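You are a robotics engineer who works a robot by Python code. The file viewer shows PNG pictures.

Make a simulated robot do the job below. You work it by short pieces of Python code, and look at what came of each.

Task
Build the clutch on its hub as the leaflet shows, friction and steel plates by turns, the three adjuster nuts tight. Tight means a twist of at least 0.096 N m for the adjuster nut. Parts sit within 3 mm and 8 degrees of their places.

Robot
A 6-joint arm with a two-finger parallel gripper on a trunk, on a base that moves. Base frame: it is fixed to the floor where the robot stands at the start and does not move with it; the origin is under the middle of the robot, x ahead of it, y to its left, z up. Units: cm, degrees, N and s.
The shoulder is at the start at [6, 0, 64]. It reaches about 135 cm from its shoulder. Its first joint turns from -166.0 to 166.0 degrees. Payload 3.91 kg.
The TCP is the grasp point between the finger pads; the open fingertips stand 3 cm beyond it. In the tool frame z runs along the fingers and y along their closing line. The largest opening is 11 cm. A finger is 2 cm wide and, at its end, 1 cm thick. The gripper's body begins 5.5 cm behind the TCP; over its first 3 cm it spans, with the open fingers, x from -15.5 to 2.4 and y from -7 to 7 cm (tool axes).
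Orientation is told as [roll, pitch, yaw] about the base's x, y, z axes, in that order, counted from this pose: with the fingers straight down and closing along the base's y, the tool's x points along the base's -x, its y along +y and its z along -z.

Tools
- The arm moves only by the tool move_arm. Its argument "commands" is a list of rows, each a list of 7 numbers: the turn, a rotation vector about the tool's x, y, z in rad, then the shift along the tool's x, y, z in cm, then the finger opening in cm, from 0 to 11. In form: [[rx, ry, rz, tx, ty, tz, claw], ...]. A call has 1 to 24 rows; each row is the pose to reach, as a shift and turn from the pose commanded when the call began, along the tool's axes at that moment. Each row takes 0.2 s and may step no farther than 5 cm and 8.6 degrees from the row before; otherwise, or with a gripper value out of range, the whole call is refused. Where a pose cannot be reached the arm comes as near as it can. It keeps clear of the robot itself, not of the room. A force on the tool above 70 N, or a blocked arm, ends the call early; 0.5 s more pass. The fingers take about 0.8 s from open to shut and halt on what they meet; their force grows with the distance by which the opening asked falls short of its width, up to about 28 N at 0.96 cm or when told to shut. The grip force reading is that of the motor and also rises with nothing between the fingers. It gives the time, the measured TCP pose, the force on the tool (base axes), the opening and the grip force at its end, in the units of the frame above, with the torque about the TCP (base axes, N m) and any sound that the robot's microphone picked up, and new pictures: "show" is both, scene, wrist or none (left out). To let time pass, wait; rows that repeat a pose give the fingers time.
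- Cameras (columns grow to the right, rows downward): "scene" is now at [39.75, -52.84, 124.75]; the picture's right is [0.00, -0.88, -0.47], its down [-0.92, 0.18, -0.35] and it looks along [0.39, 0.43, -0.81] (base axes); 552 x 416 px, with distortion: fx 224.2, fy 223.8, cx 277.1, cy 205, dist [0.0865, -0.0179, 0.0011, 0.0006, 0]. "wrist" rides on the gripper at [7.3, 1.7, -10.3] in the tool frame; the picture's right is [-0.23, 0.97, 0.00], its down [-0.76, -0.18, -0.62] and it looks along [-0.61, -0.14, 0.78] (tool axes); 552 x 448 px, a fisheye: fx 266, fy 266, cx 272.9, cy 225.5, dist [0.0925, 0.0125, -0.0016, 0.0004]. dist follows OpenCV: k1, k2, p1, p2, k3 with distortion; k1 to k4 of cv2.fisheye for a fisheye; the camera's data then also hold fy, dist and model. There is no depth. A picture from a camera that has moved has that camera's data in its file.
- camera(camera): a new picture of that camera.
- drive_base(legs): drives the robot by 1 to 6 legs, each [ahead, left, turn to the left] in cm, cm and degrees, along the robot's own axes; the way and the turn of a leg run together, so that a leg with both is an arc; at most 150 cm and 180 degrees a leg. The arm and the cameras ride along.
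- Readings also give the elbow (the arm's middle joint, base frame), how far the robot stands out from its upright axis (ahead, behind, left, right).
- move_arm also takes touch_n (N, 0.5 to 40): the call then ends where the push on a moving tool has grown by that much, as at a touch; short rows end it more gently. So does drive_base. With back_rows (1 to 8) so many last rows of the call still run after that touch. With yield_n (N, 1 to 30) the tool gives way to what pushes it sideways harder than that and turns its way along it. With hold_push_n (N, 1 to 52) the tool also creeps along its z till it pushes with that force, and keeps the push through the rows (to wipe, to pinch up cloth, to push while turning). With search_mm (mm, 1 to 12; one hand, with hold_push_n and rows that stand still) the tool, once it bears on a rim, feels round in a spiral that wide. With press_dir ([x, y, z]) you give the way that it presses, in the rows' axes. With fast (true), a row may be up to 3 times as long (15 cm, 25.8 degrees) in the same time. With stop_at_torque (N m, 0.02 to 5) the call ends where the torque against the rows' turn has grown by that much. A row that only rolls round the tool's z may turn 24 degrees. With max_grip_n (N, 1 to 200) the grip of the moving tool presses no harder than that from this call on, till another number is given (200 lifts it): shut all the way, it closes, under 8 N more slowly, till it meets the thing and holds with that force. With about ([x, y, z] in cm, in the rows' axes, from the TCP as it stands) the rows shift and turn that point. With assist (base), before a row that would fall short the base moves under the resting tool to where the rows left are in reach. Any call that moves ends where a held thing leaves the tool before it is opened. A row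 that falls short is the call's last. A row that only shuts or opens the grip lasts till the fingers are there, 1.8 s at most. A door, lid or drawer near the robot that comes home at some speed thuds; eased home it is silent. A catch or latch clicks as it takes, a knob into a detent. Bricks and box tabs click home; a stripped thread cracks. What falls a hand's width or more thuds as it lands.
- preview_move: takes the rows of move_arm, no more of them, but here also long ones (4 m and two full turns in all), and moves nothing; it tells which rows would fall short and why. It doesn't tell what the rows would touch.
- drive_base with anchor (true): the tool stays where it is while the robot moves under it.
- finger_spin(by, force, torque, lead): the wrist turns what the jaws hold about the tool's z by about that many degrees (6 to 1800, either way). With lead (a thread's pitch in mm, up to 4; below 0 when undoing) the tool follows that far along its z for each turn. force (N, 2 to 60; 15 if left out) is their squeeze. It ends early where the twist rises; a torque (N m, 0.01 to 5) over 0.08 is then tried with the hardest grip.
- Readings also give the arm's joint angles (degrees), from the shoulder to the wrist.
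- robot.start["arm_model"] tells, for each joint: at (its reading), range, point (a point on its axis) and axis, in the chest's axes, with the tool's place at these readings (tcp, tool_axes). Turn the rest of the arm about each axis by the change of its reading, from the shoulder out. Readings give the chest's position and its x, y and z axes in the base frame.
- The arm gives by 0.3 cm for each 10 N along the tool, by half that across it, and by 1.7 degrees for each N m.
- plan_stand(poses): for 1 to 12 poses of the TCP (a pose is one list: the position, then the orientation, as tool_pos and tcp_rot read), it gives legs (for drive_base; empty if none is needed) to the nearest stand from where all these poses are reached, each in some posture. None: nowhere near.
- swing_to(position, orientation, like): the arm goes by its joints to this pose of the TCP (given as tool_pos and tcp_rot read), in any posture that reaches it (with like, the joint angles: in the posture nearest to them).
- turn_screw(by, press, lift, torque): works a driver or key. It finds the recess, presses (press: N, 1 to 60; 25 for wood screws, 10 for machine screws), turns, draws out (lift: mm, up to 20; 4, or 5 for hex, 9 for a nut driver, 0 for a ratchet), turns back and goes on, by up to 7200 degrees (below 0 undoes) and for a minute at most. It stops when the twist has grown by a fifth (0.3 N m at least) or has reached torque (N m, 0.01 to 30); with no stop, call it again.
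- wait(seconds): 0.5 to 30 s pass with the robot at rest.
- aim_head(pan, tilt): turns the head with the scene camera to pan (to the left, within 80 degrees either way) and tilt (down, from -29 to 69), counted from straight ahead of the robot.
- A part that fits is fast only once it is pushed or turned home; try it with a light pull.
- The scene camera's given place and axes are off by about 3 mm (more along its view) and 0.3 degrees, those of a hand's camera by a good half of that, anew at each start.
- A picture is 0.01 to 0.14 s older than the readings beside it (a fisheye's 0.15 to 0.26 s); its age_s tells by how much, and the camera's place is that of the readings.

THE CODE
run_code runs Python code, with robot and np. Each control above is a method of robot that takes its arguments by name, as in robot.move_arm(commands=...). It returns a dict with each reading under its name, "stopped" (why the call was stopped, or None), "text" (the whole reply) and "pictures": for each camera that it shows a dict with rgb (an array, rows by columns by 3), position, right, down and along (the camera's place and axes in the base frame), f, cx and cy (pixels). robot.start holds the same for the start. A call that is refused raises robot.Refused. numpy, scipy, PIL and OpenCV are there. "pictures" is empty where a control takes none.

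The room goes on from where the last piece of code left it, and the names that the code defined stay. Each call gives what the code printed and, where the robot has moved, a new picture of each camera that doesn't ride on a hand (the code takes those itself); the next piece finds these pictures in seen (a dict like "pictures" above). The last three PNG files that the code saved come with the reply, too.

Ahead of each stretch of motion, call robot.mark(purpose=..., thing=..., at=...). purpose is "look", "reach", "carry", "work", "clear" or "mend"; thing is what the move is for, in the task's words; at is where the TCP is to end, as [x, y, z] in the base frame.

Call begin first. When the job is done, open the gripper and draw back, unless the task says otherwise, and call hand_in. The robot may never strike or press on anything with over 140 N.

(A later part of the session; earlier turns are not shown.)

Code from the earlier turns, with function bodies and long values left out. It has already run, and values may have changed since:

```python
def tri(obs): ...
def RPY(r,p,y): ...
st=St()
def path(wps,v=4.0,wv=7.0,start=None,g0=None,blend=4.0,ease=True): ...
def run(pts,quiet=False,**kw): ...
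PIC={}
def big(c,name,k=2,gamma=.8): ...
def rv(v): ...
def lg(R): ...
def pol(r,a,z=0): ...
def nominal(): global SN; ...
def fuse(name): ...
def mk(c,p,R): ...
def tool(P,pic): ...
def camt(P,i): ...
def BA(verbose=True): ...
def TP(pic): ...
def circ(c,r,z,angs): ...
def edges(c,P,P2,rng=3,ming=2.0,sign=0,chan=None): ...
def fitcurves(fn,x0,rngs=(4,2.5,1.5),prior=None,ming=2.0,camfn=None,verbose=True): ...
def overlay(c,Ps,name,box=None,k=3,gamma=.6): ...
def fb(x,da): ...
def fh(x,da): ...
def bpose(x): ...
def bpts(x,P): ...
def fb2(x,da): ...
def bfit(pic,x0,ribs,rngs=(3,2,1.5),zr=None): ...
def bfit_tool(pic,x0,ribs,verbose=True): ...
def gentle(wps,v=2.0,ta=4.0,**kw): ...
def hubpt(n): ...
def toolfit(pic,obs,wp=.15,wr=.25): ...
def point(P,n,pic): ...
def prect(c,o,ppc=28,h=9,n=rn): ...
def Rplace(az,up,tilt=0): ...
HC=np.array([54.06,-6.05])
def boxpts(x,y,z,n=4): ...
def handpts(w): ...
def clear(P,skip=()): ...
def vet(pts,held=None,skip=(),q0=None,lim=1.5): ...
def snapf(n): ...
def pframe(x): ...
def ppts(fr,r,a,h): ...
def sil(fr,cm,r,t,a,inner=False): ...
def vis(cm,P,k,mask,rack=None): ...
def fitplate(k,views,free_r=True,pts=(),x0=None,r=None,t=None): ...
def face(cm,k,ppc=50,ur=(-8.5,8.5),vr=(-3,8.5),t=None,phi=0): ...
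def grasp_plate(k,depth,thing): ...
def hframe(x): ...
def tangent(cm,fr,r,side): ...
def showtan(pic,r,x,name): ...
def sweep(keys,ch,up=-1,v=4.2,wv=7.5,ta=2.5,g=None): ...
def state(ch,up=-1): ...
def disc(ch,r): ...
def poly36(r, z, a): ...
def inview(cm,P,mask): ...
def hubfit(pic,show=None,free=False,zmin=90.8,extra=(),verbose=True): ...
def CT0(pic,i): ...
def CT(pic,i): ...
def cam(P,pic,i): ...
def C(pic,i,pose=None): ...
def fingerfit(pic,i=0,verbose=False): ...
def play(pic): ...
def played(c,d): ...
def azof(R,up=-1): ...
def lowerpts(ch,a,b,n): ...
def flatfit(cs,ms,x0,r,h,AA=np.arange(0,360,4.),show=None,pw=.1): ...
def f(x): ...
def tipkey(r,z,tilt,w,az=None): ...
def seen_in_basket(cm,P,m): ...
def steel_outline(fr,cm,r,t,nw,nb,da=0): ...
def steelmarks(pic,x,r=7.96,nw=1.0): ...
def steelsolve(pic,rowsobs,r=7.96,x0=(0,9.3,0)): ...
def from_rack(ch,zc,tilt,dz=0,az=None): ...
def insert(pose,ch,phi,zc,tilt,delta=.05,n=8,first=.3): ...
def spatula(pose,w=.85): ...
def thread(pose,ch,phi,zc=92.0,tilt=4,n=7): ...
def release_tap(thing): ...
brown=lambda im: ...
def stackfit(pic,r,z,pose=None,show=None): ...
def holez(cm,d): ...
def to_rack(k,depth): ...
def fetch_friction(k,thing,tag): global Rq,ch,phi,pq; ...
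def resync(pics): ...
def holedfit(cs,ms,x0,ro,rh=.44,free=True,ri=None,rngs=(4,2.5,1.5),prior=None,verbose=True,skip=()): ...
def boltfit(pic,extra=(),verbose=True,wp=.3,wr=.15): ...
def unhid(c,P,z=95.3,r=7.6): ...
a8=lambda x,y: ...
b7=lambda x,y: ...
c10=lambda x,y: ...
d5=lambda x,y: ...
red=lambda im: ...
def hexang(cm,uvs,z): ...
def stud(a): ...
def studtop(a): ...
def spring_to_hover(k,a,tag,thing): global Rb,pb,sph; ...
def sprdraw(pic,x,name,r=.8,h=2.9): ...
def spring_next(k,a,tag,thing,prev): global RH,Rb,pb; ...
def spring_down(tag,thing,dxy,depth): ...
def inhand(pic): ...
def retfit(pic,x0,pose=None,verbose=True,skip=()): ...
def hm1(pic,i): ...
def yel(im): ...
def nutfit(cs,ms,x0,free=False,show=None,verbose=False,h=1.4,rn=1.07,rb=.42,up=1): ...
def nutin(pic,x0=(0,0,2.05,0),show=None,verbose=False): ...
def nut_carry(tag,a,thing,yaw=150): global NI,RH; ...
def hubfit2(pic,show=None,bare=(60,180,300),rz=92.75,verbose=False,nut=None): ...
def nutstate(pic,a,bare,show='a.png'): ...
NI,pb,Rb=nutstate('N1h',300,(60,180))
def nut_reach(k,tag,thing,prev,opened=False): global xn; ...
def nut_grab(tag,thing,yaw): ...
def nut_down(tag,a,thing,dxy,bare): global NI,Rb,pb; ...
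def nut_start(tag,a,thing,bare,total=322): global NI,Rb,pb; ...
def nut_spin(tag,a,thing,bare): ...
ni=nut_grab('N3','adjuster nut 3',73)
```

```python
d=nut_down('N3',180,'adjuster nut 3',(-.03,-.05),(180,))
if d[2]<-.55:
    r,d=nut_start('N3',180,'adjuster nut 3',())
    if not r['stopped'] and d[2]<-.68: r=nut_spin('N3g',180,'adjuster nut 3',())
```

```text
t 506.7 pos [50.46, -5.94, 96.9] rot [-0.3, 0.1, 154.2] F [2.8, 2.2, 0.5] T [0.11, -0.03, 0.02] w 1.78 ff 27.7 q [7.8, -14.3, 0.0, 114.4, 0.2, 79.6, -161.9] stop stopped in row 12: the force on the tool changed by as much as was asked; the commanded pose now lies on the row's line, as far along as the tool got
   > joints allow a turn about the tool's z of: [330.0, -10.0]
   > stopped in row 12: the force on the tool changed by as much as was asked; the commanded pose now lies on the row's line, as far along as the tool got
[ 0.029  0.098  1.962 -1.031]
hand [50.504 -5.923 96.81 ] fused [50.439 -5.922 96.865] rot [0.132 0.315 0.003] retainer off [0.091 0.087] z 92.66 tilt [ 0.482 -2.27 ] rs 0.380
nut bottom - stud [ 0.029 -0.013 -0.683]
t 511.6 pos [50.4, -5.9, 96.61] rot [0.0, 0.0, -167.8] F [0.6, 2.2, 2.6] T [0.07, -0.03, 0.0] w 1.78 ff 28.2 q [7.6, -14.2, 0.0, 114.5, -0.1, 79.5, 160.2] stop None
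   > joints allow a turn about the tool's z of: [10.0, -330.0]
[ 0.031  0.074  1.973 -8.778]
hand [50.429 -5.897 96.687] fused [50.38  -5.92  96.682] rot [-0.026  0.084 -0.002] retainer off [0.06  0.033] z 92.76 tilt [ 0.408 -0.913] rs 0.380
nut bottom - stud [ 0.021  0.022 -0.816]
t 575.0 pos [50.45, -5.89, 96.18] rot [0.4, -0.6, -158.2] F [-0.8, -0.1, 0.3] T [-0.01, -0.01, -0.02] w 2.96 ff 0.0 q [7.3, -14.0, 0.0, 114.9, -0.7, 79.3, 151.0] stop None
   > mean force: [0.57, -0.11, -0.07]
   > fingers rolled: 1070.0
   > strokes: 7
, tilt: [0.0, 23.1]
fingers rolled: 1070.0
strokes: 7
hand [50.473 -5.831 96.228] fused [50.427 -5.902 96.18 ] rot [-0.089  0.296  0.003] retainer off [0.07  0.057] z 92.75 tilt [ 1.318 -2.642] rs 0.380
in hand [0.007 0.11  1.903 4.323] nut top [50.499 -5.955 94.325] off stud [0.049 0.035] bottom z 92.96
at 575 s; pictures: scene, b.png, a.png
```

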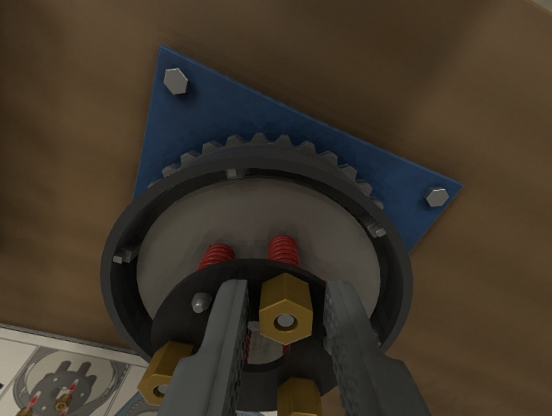

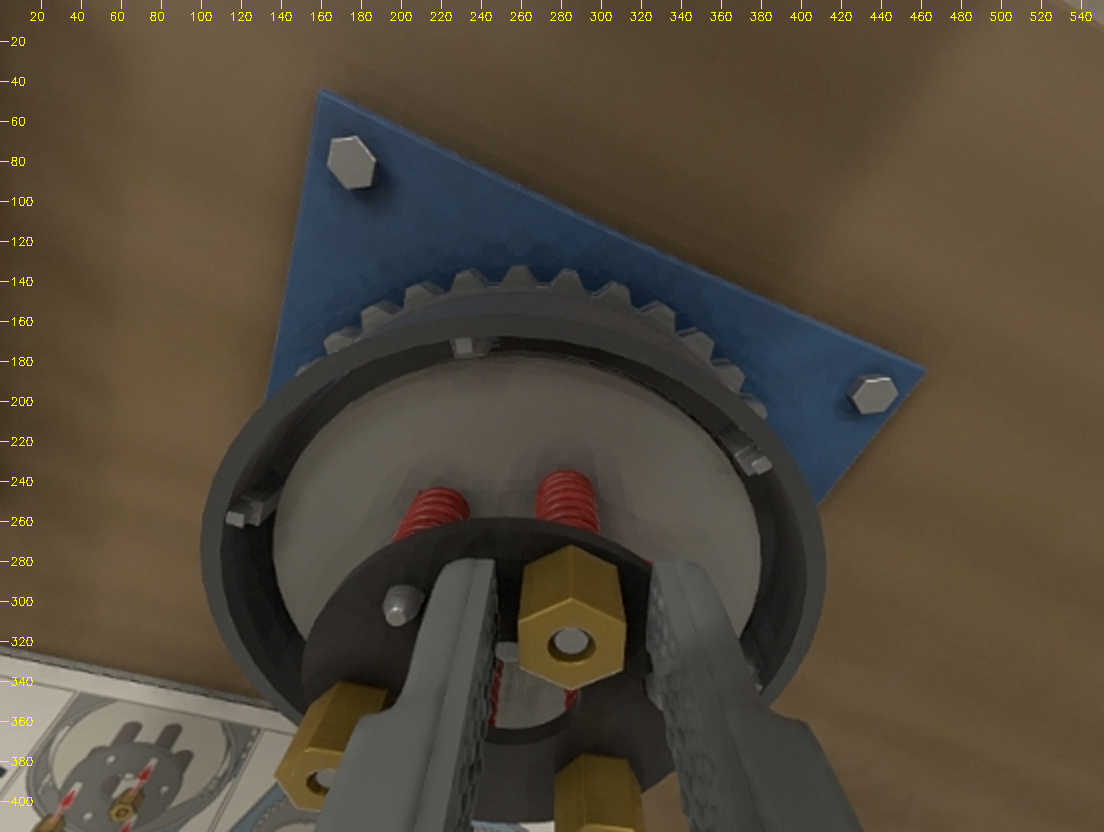

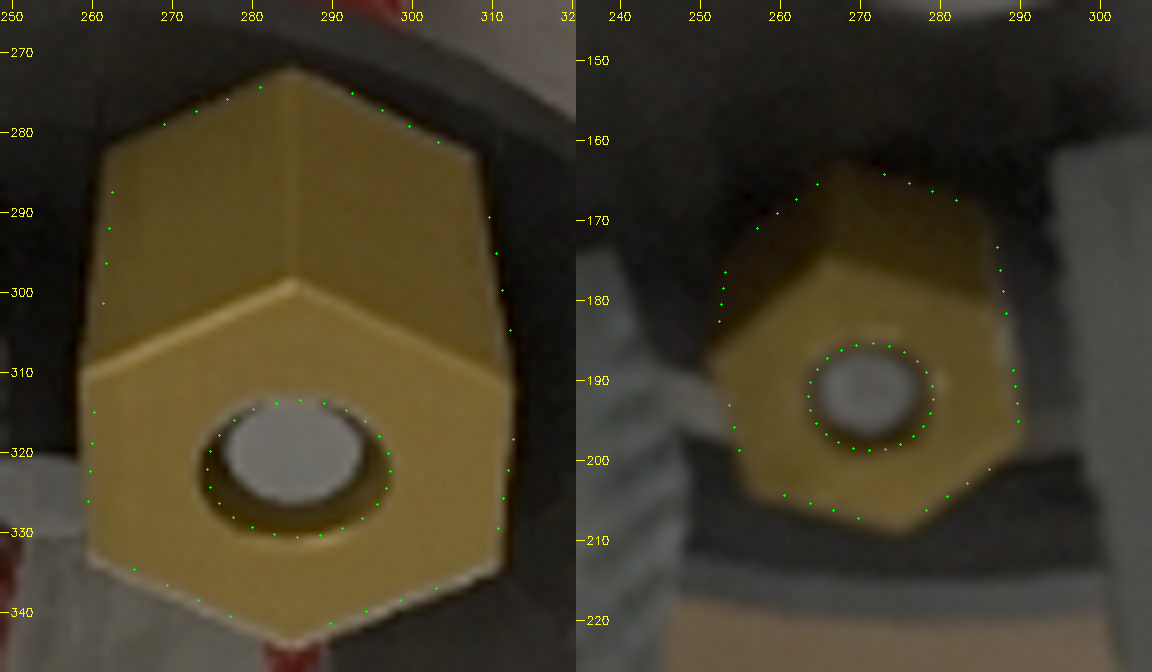

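```python
r=nut_spin('N3h',180,'adjuster nut 3',())
```

```text
t 593.4 pos [50.49, -6.05, 96.12] rot [0.2, 0.7, 40.4] F [0.7, 0.4, 0.4] T [0.01, -0.02, -0.01] w 2.96 ff 0.0 q [7.5, -13.8, 0.0, 114.8, -0.4, 79.5, -47.8] stop the twist at the wrist rose to the torque asked for
   > mean force: [-0.04, -0.02, 0.15]
   > fingers rolled: 28.0
   > strokes: 2
   > stopped: the twist at the wrist rose to the torque asked for
, tilt: [0.0, 23.1]
fingers rolled: 28.0
strokes: 2
stopped: the twist at the wrist rose to the torque asked for
hand [50.534 -5.998 96.139] fused [50.484 -5.985 96.157] rot [ 0.029  0.067 -0.003] retainer off [0.093 0.05 ] z 92.80 tilt [-0.402  0.076] rs 0.380
in hand [0.066 0.041 1.846 1.186] nut top [50.435 -6.019 94.295] off stud [-0.016 -0.028] bottom z 92.92
at 593 s; pictures: scene, b.png, a.png
```

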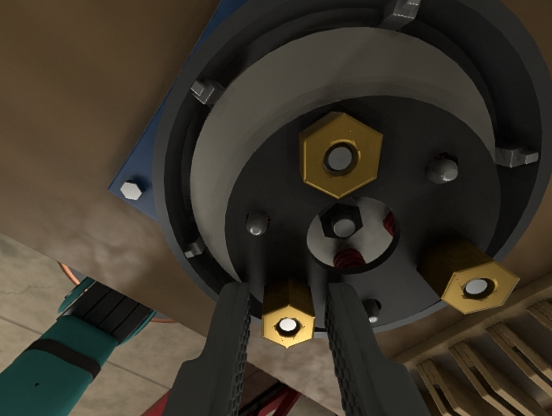

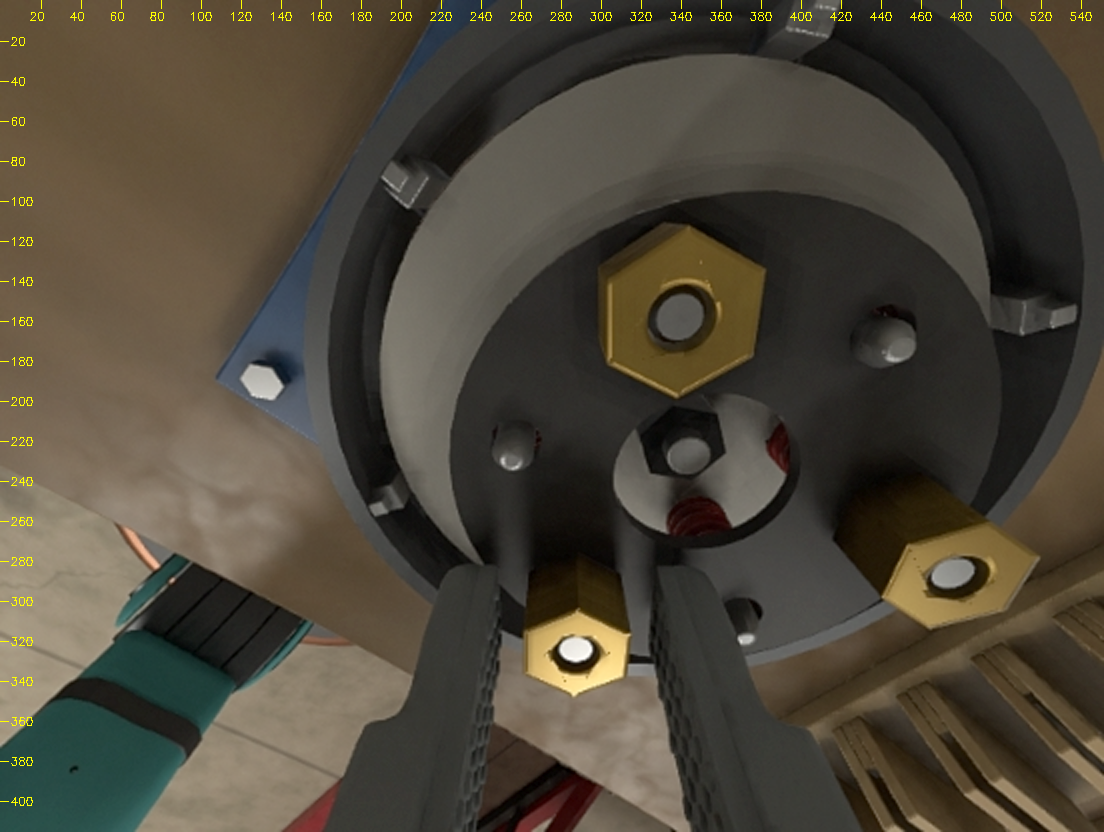

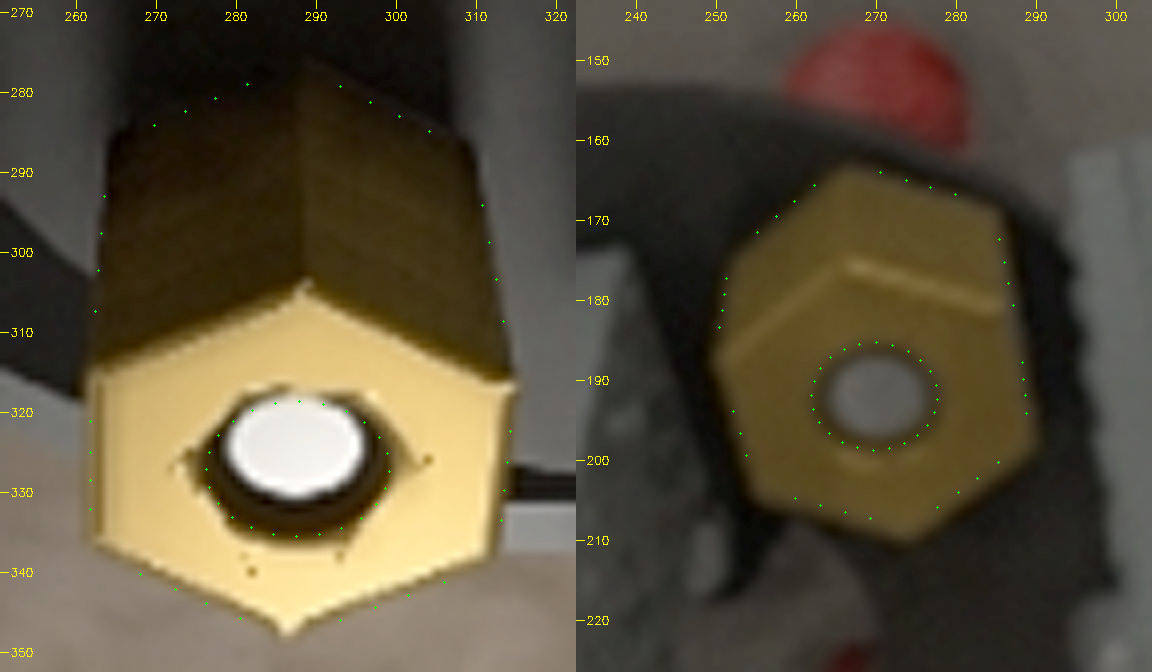

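```python
p,Rc=st.cmd; e=np.array([46.,-6,113])
pts=path([((p[0],p[1],100),Rc,2.96,2.2),(e,RPY(0,0,10),8)],v=4,blend=1.5,g0=2.96); vet(pts,lim=.5)
robot.mark(purpose='clear',thing='adjuster nut 3',at=e.tolist())
r=run(pts+[pts[-1]]); snapf('Z'); big(PIC['Z'][0],'a.png',2); big(PIC['Z'][1],'b.png',2)
pb,Rb=hubfit2('Z',bare=())
```

```text
rows 9 q lo [  8. -17. 100.  -0.  80. -48.] hi [  9. -14. 115.   0.  97. -19.] max step 6.1
t 596.1 pos [46.07, -5.81, 113.22] rot [0.2, 0.0, 10.1] F [-0.2, 0.6, -0.2] T [0.03, -0.05, -0.01] w 8.01 ff 0.0 q [8.4, -17.5, 0.0, 99.9, 0.2, 97.6, -18.4] stop None
   > joints allow a turn about the tool's z of: [190.0, -150.0]
   cmd-meas [-0.07 -0.19 -0.22] [-0.197 -0.035 -0.1  ]
hand [ 43.842  -6.077 112.2  ] fused [ 45.987  -5.873 113.111] rot [ 0.595 -4.945 -0.001] retainer off [-0.363  0.006] z 92.62 tilt [ 0.134 -7.541] rs 0.380
at 596 s; pictures: scene, a.png, b.png
```

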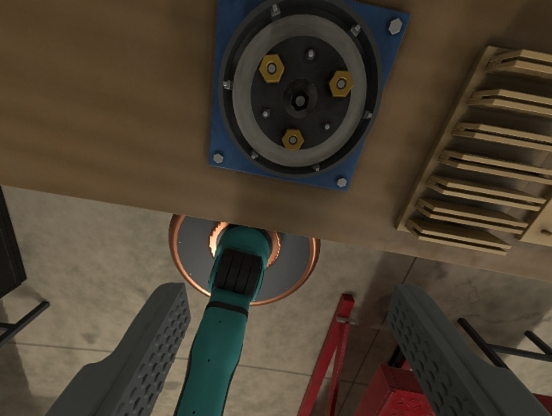

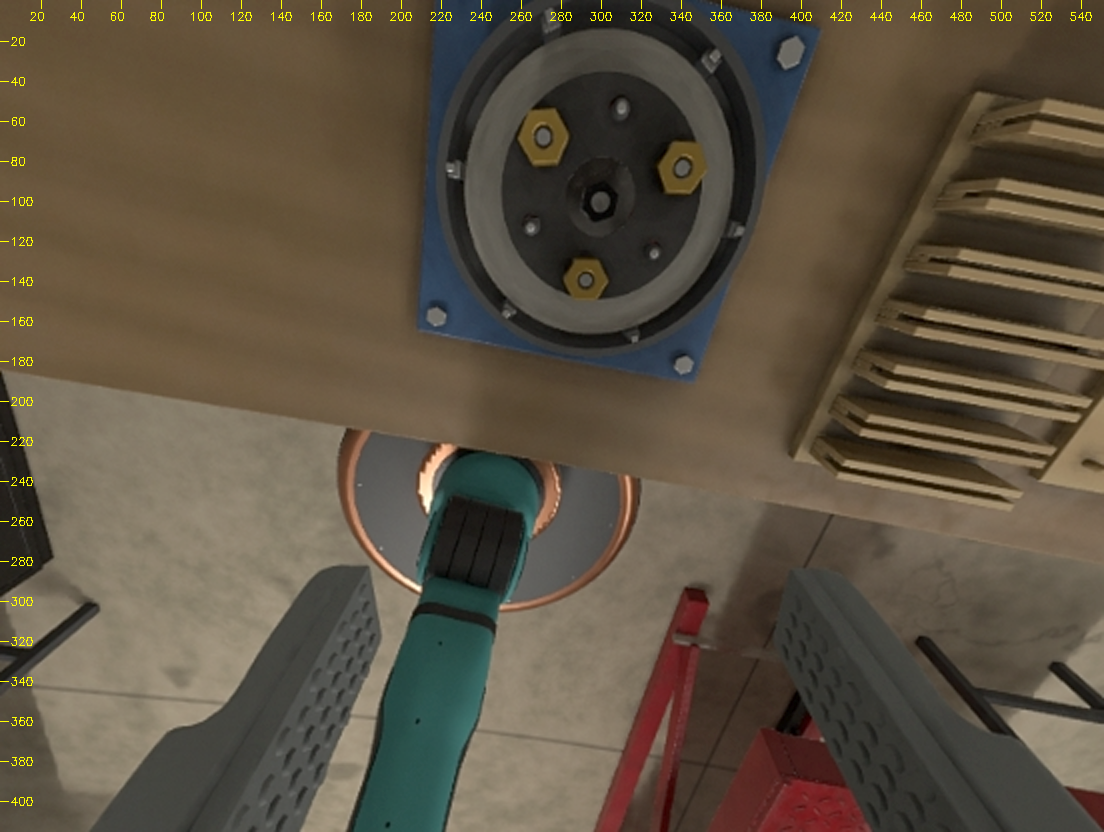

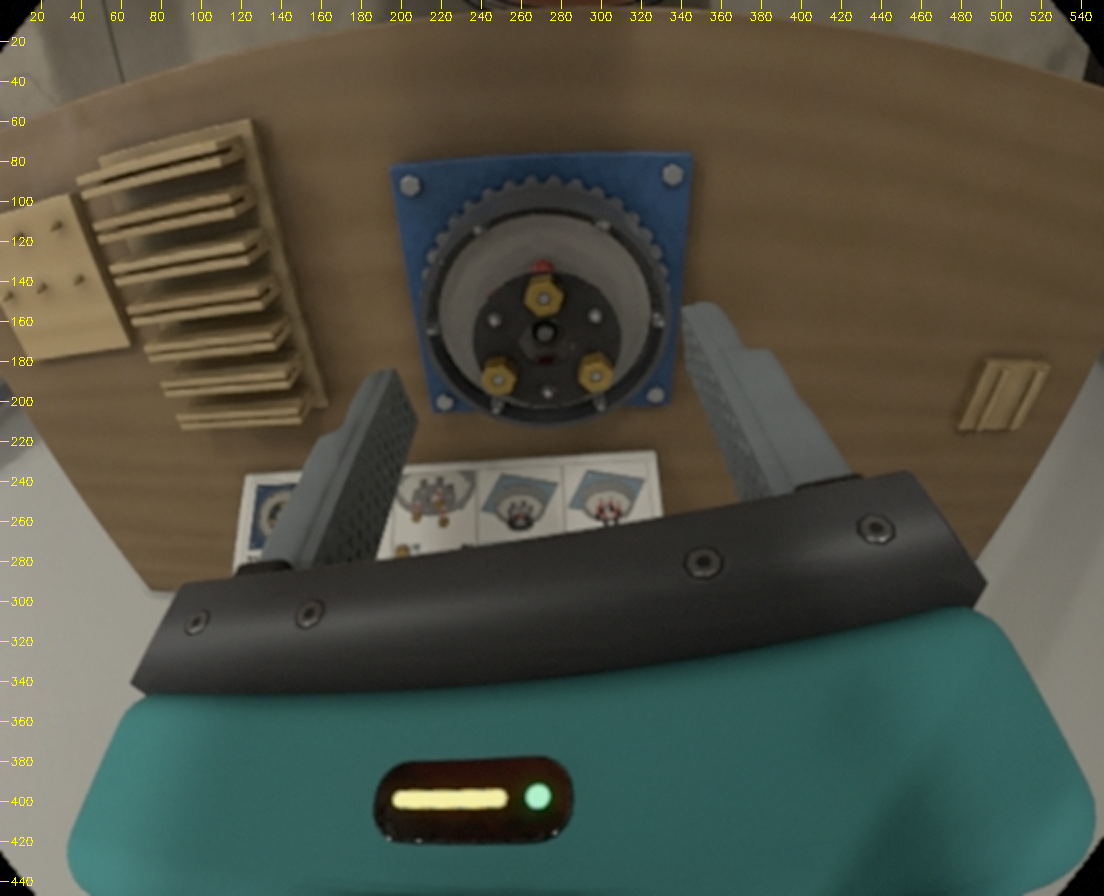

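```python
cs=[C('Z',i) for i in(0,1)]
for a,u0,u1 in((60,(271.3,68),(297.5,187.5)),(180,(292.3,139.3),(271.8,148.7)),(300,(340.7,83.3),(248.7,189.5))):
    P,e=tri([(cs[0],u0),(cs[1],u1)]); print(a,P,P[:2]-stud(a),e)
A=np.arange(0,360,6.); M=[circ(HC,4.786,92.8,A),circ(HC,1.685,92.8,A[::2]),circ(HC,8.58,90.39,A)]+[circ(stud(a),.42,94.3,A[::5]) for a in(60,180,300)]
overlay(cs[0],M,'a.png',(200,0,415,195),5,.6); overlay(cs[1],M,'b.png',(190,70,355,220),6,.6)
```

```text
60 [55.933 -3.009 94.005] [ 0.017 -0.056] [array([0.1, 0. ]), array([ 0.1, -0. ])]
180 [50.482 -6.007 94.08 ] [ 0.032 -0.017] [array([-0.2, -0. ]), array([-0.1,  0. ])]
300 [55.839 -9.245 94.091] [ 0.025 -0.04 ] [array([-0.1,  0. ]), array([-0.1,  0. ])]
at 596 s; pictures: a.png, b.png
```

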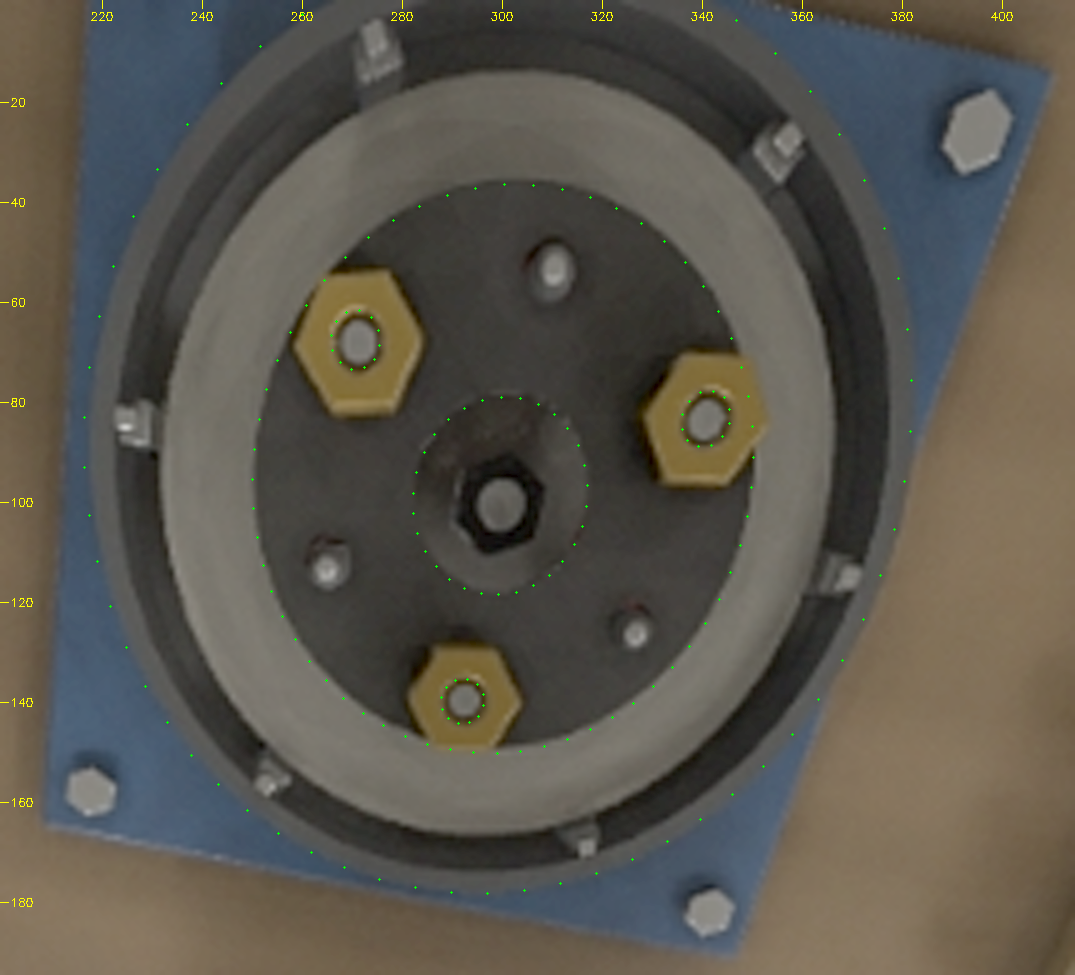

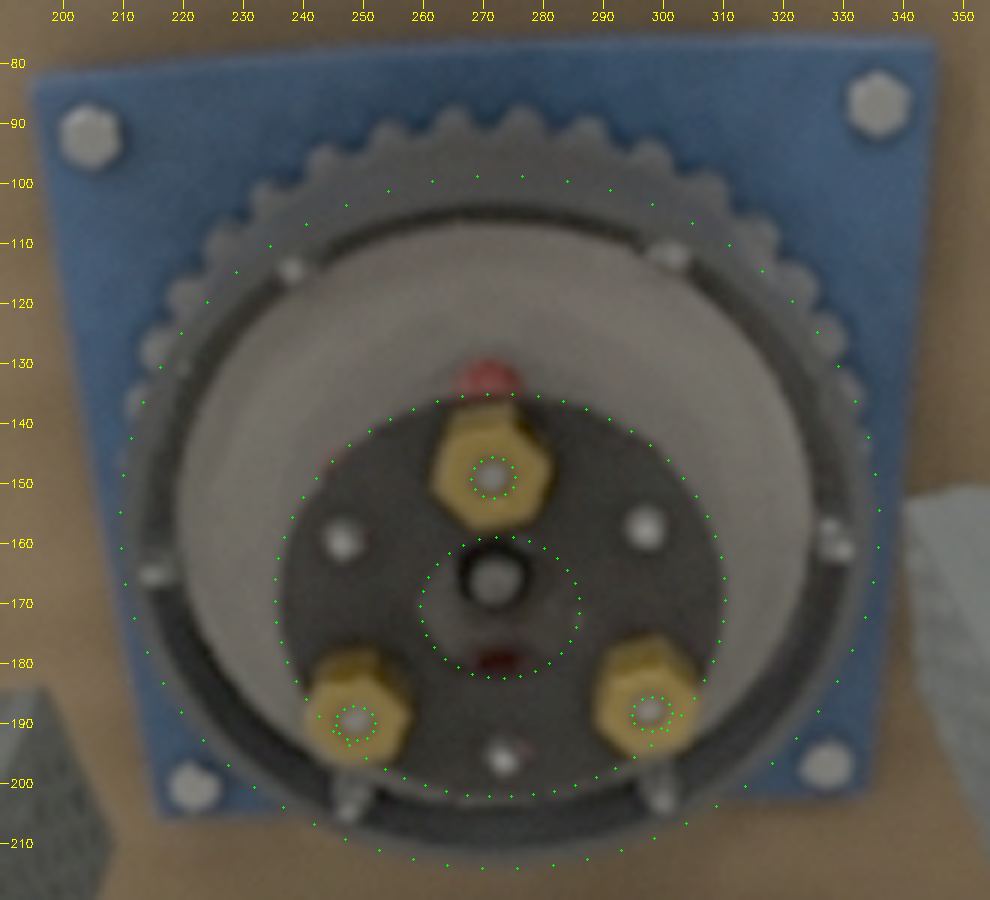

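Request:
hand_in()

```text
Handed in.
```

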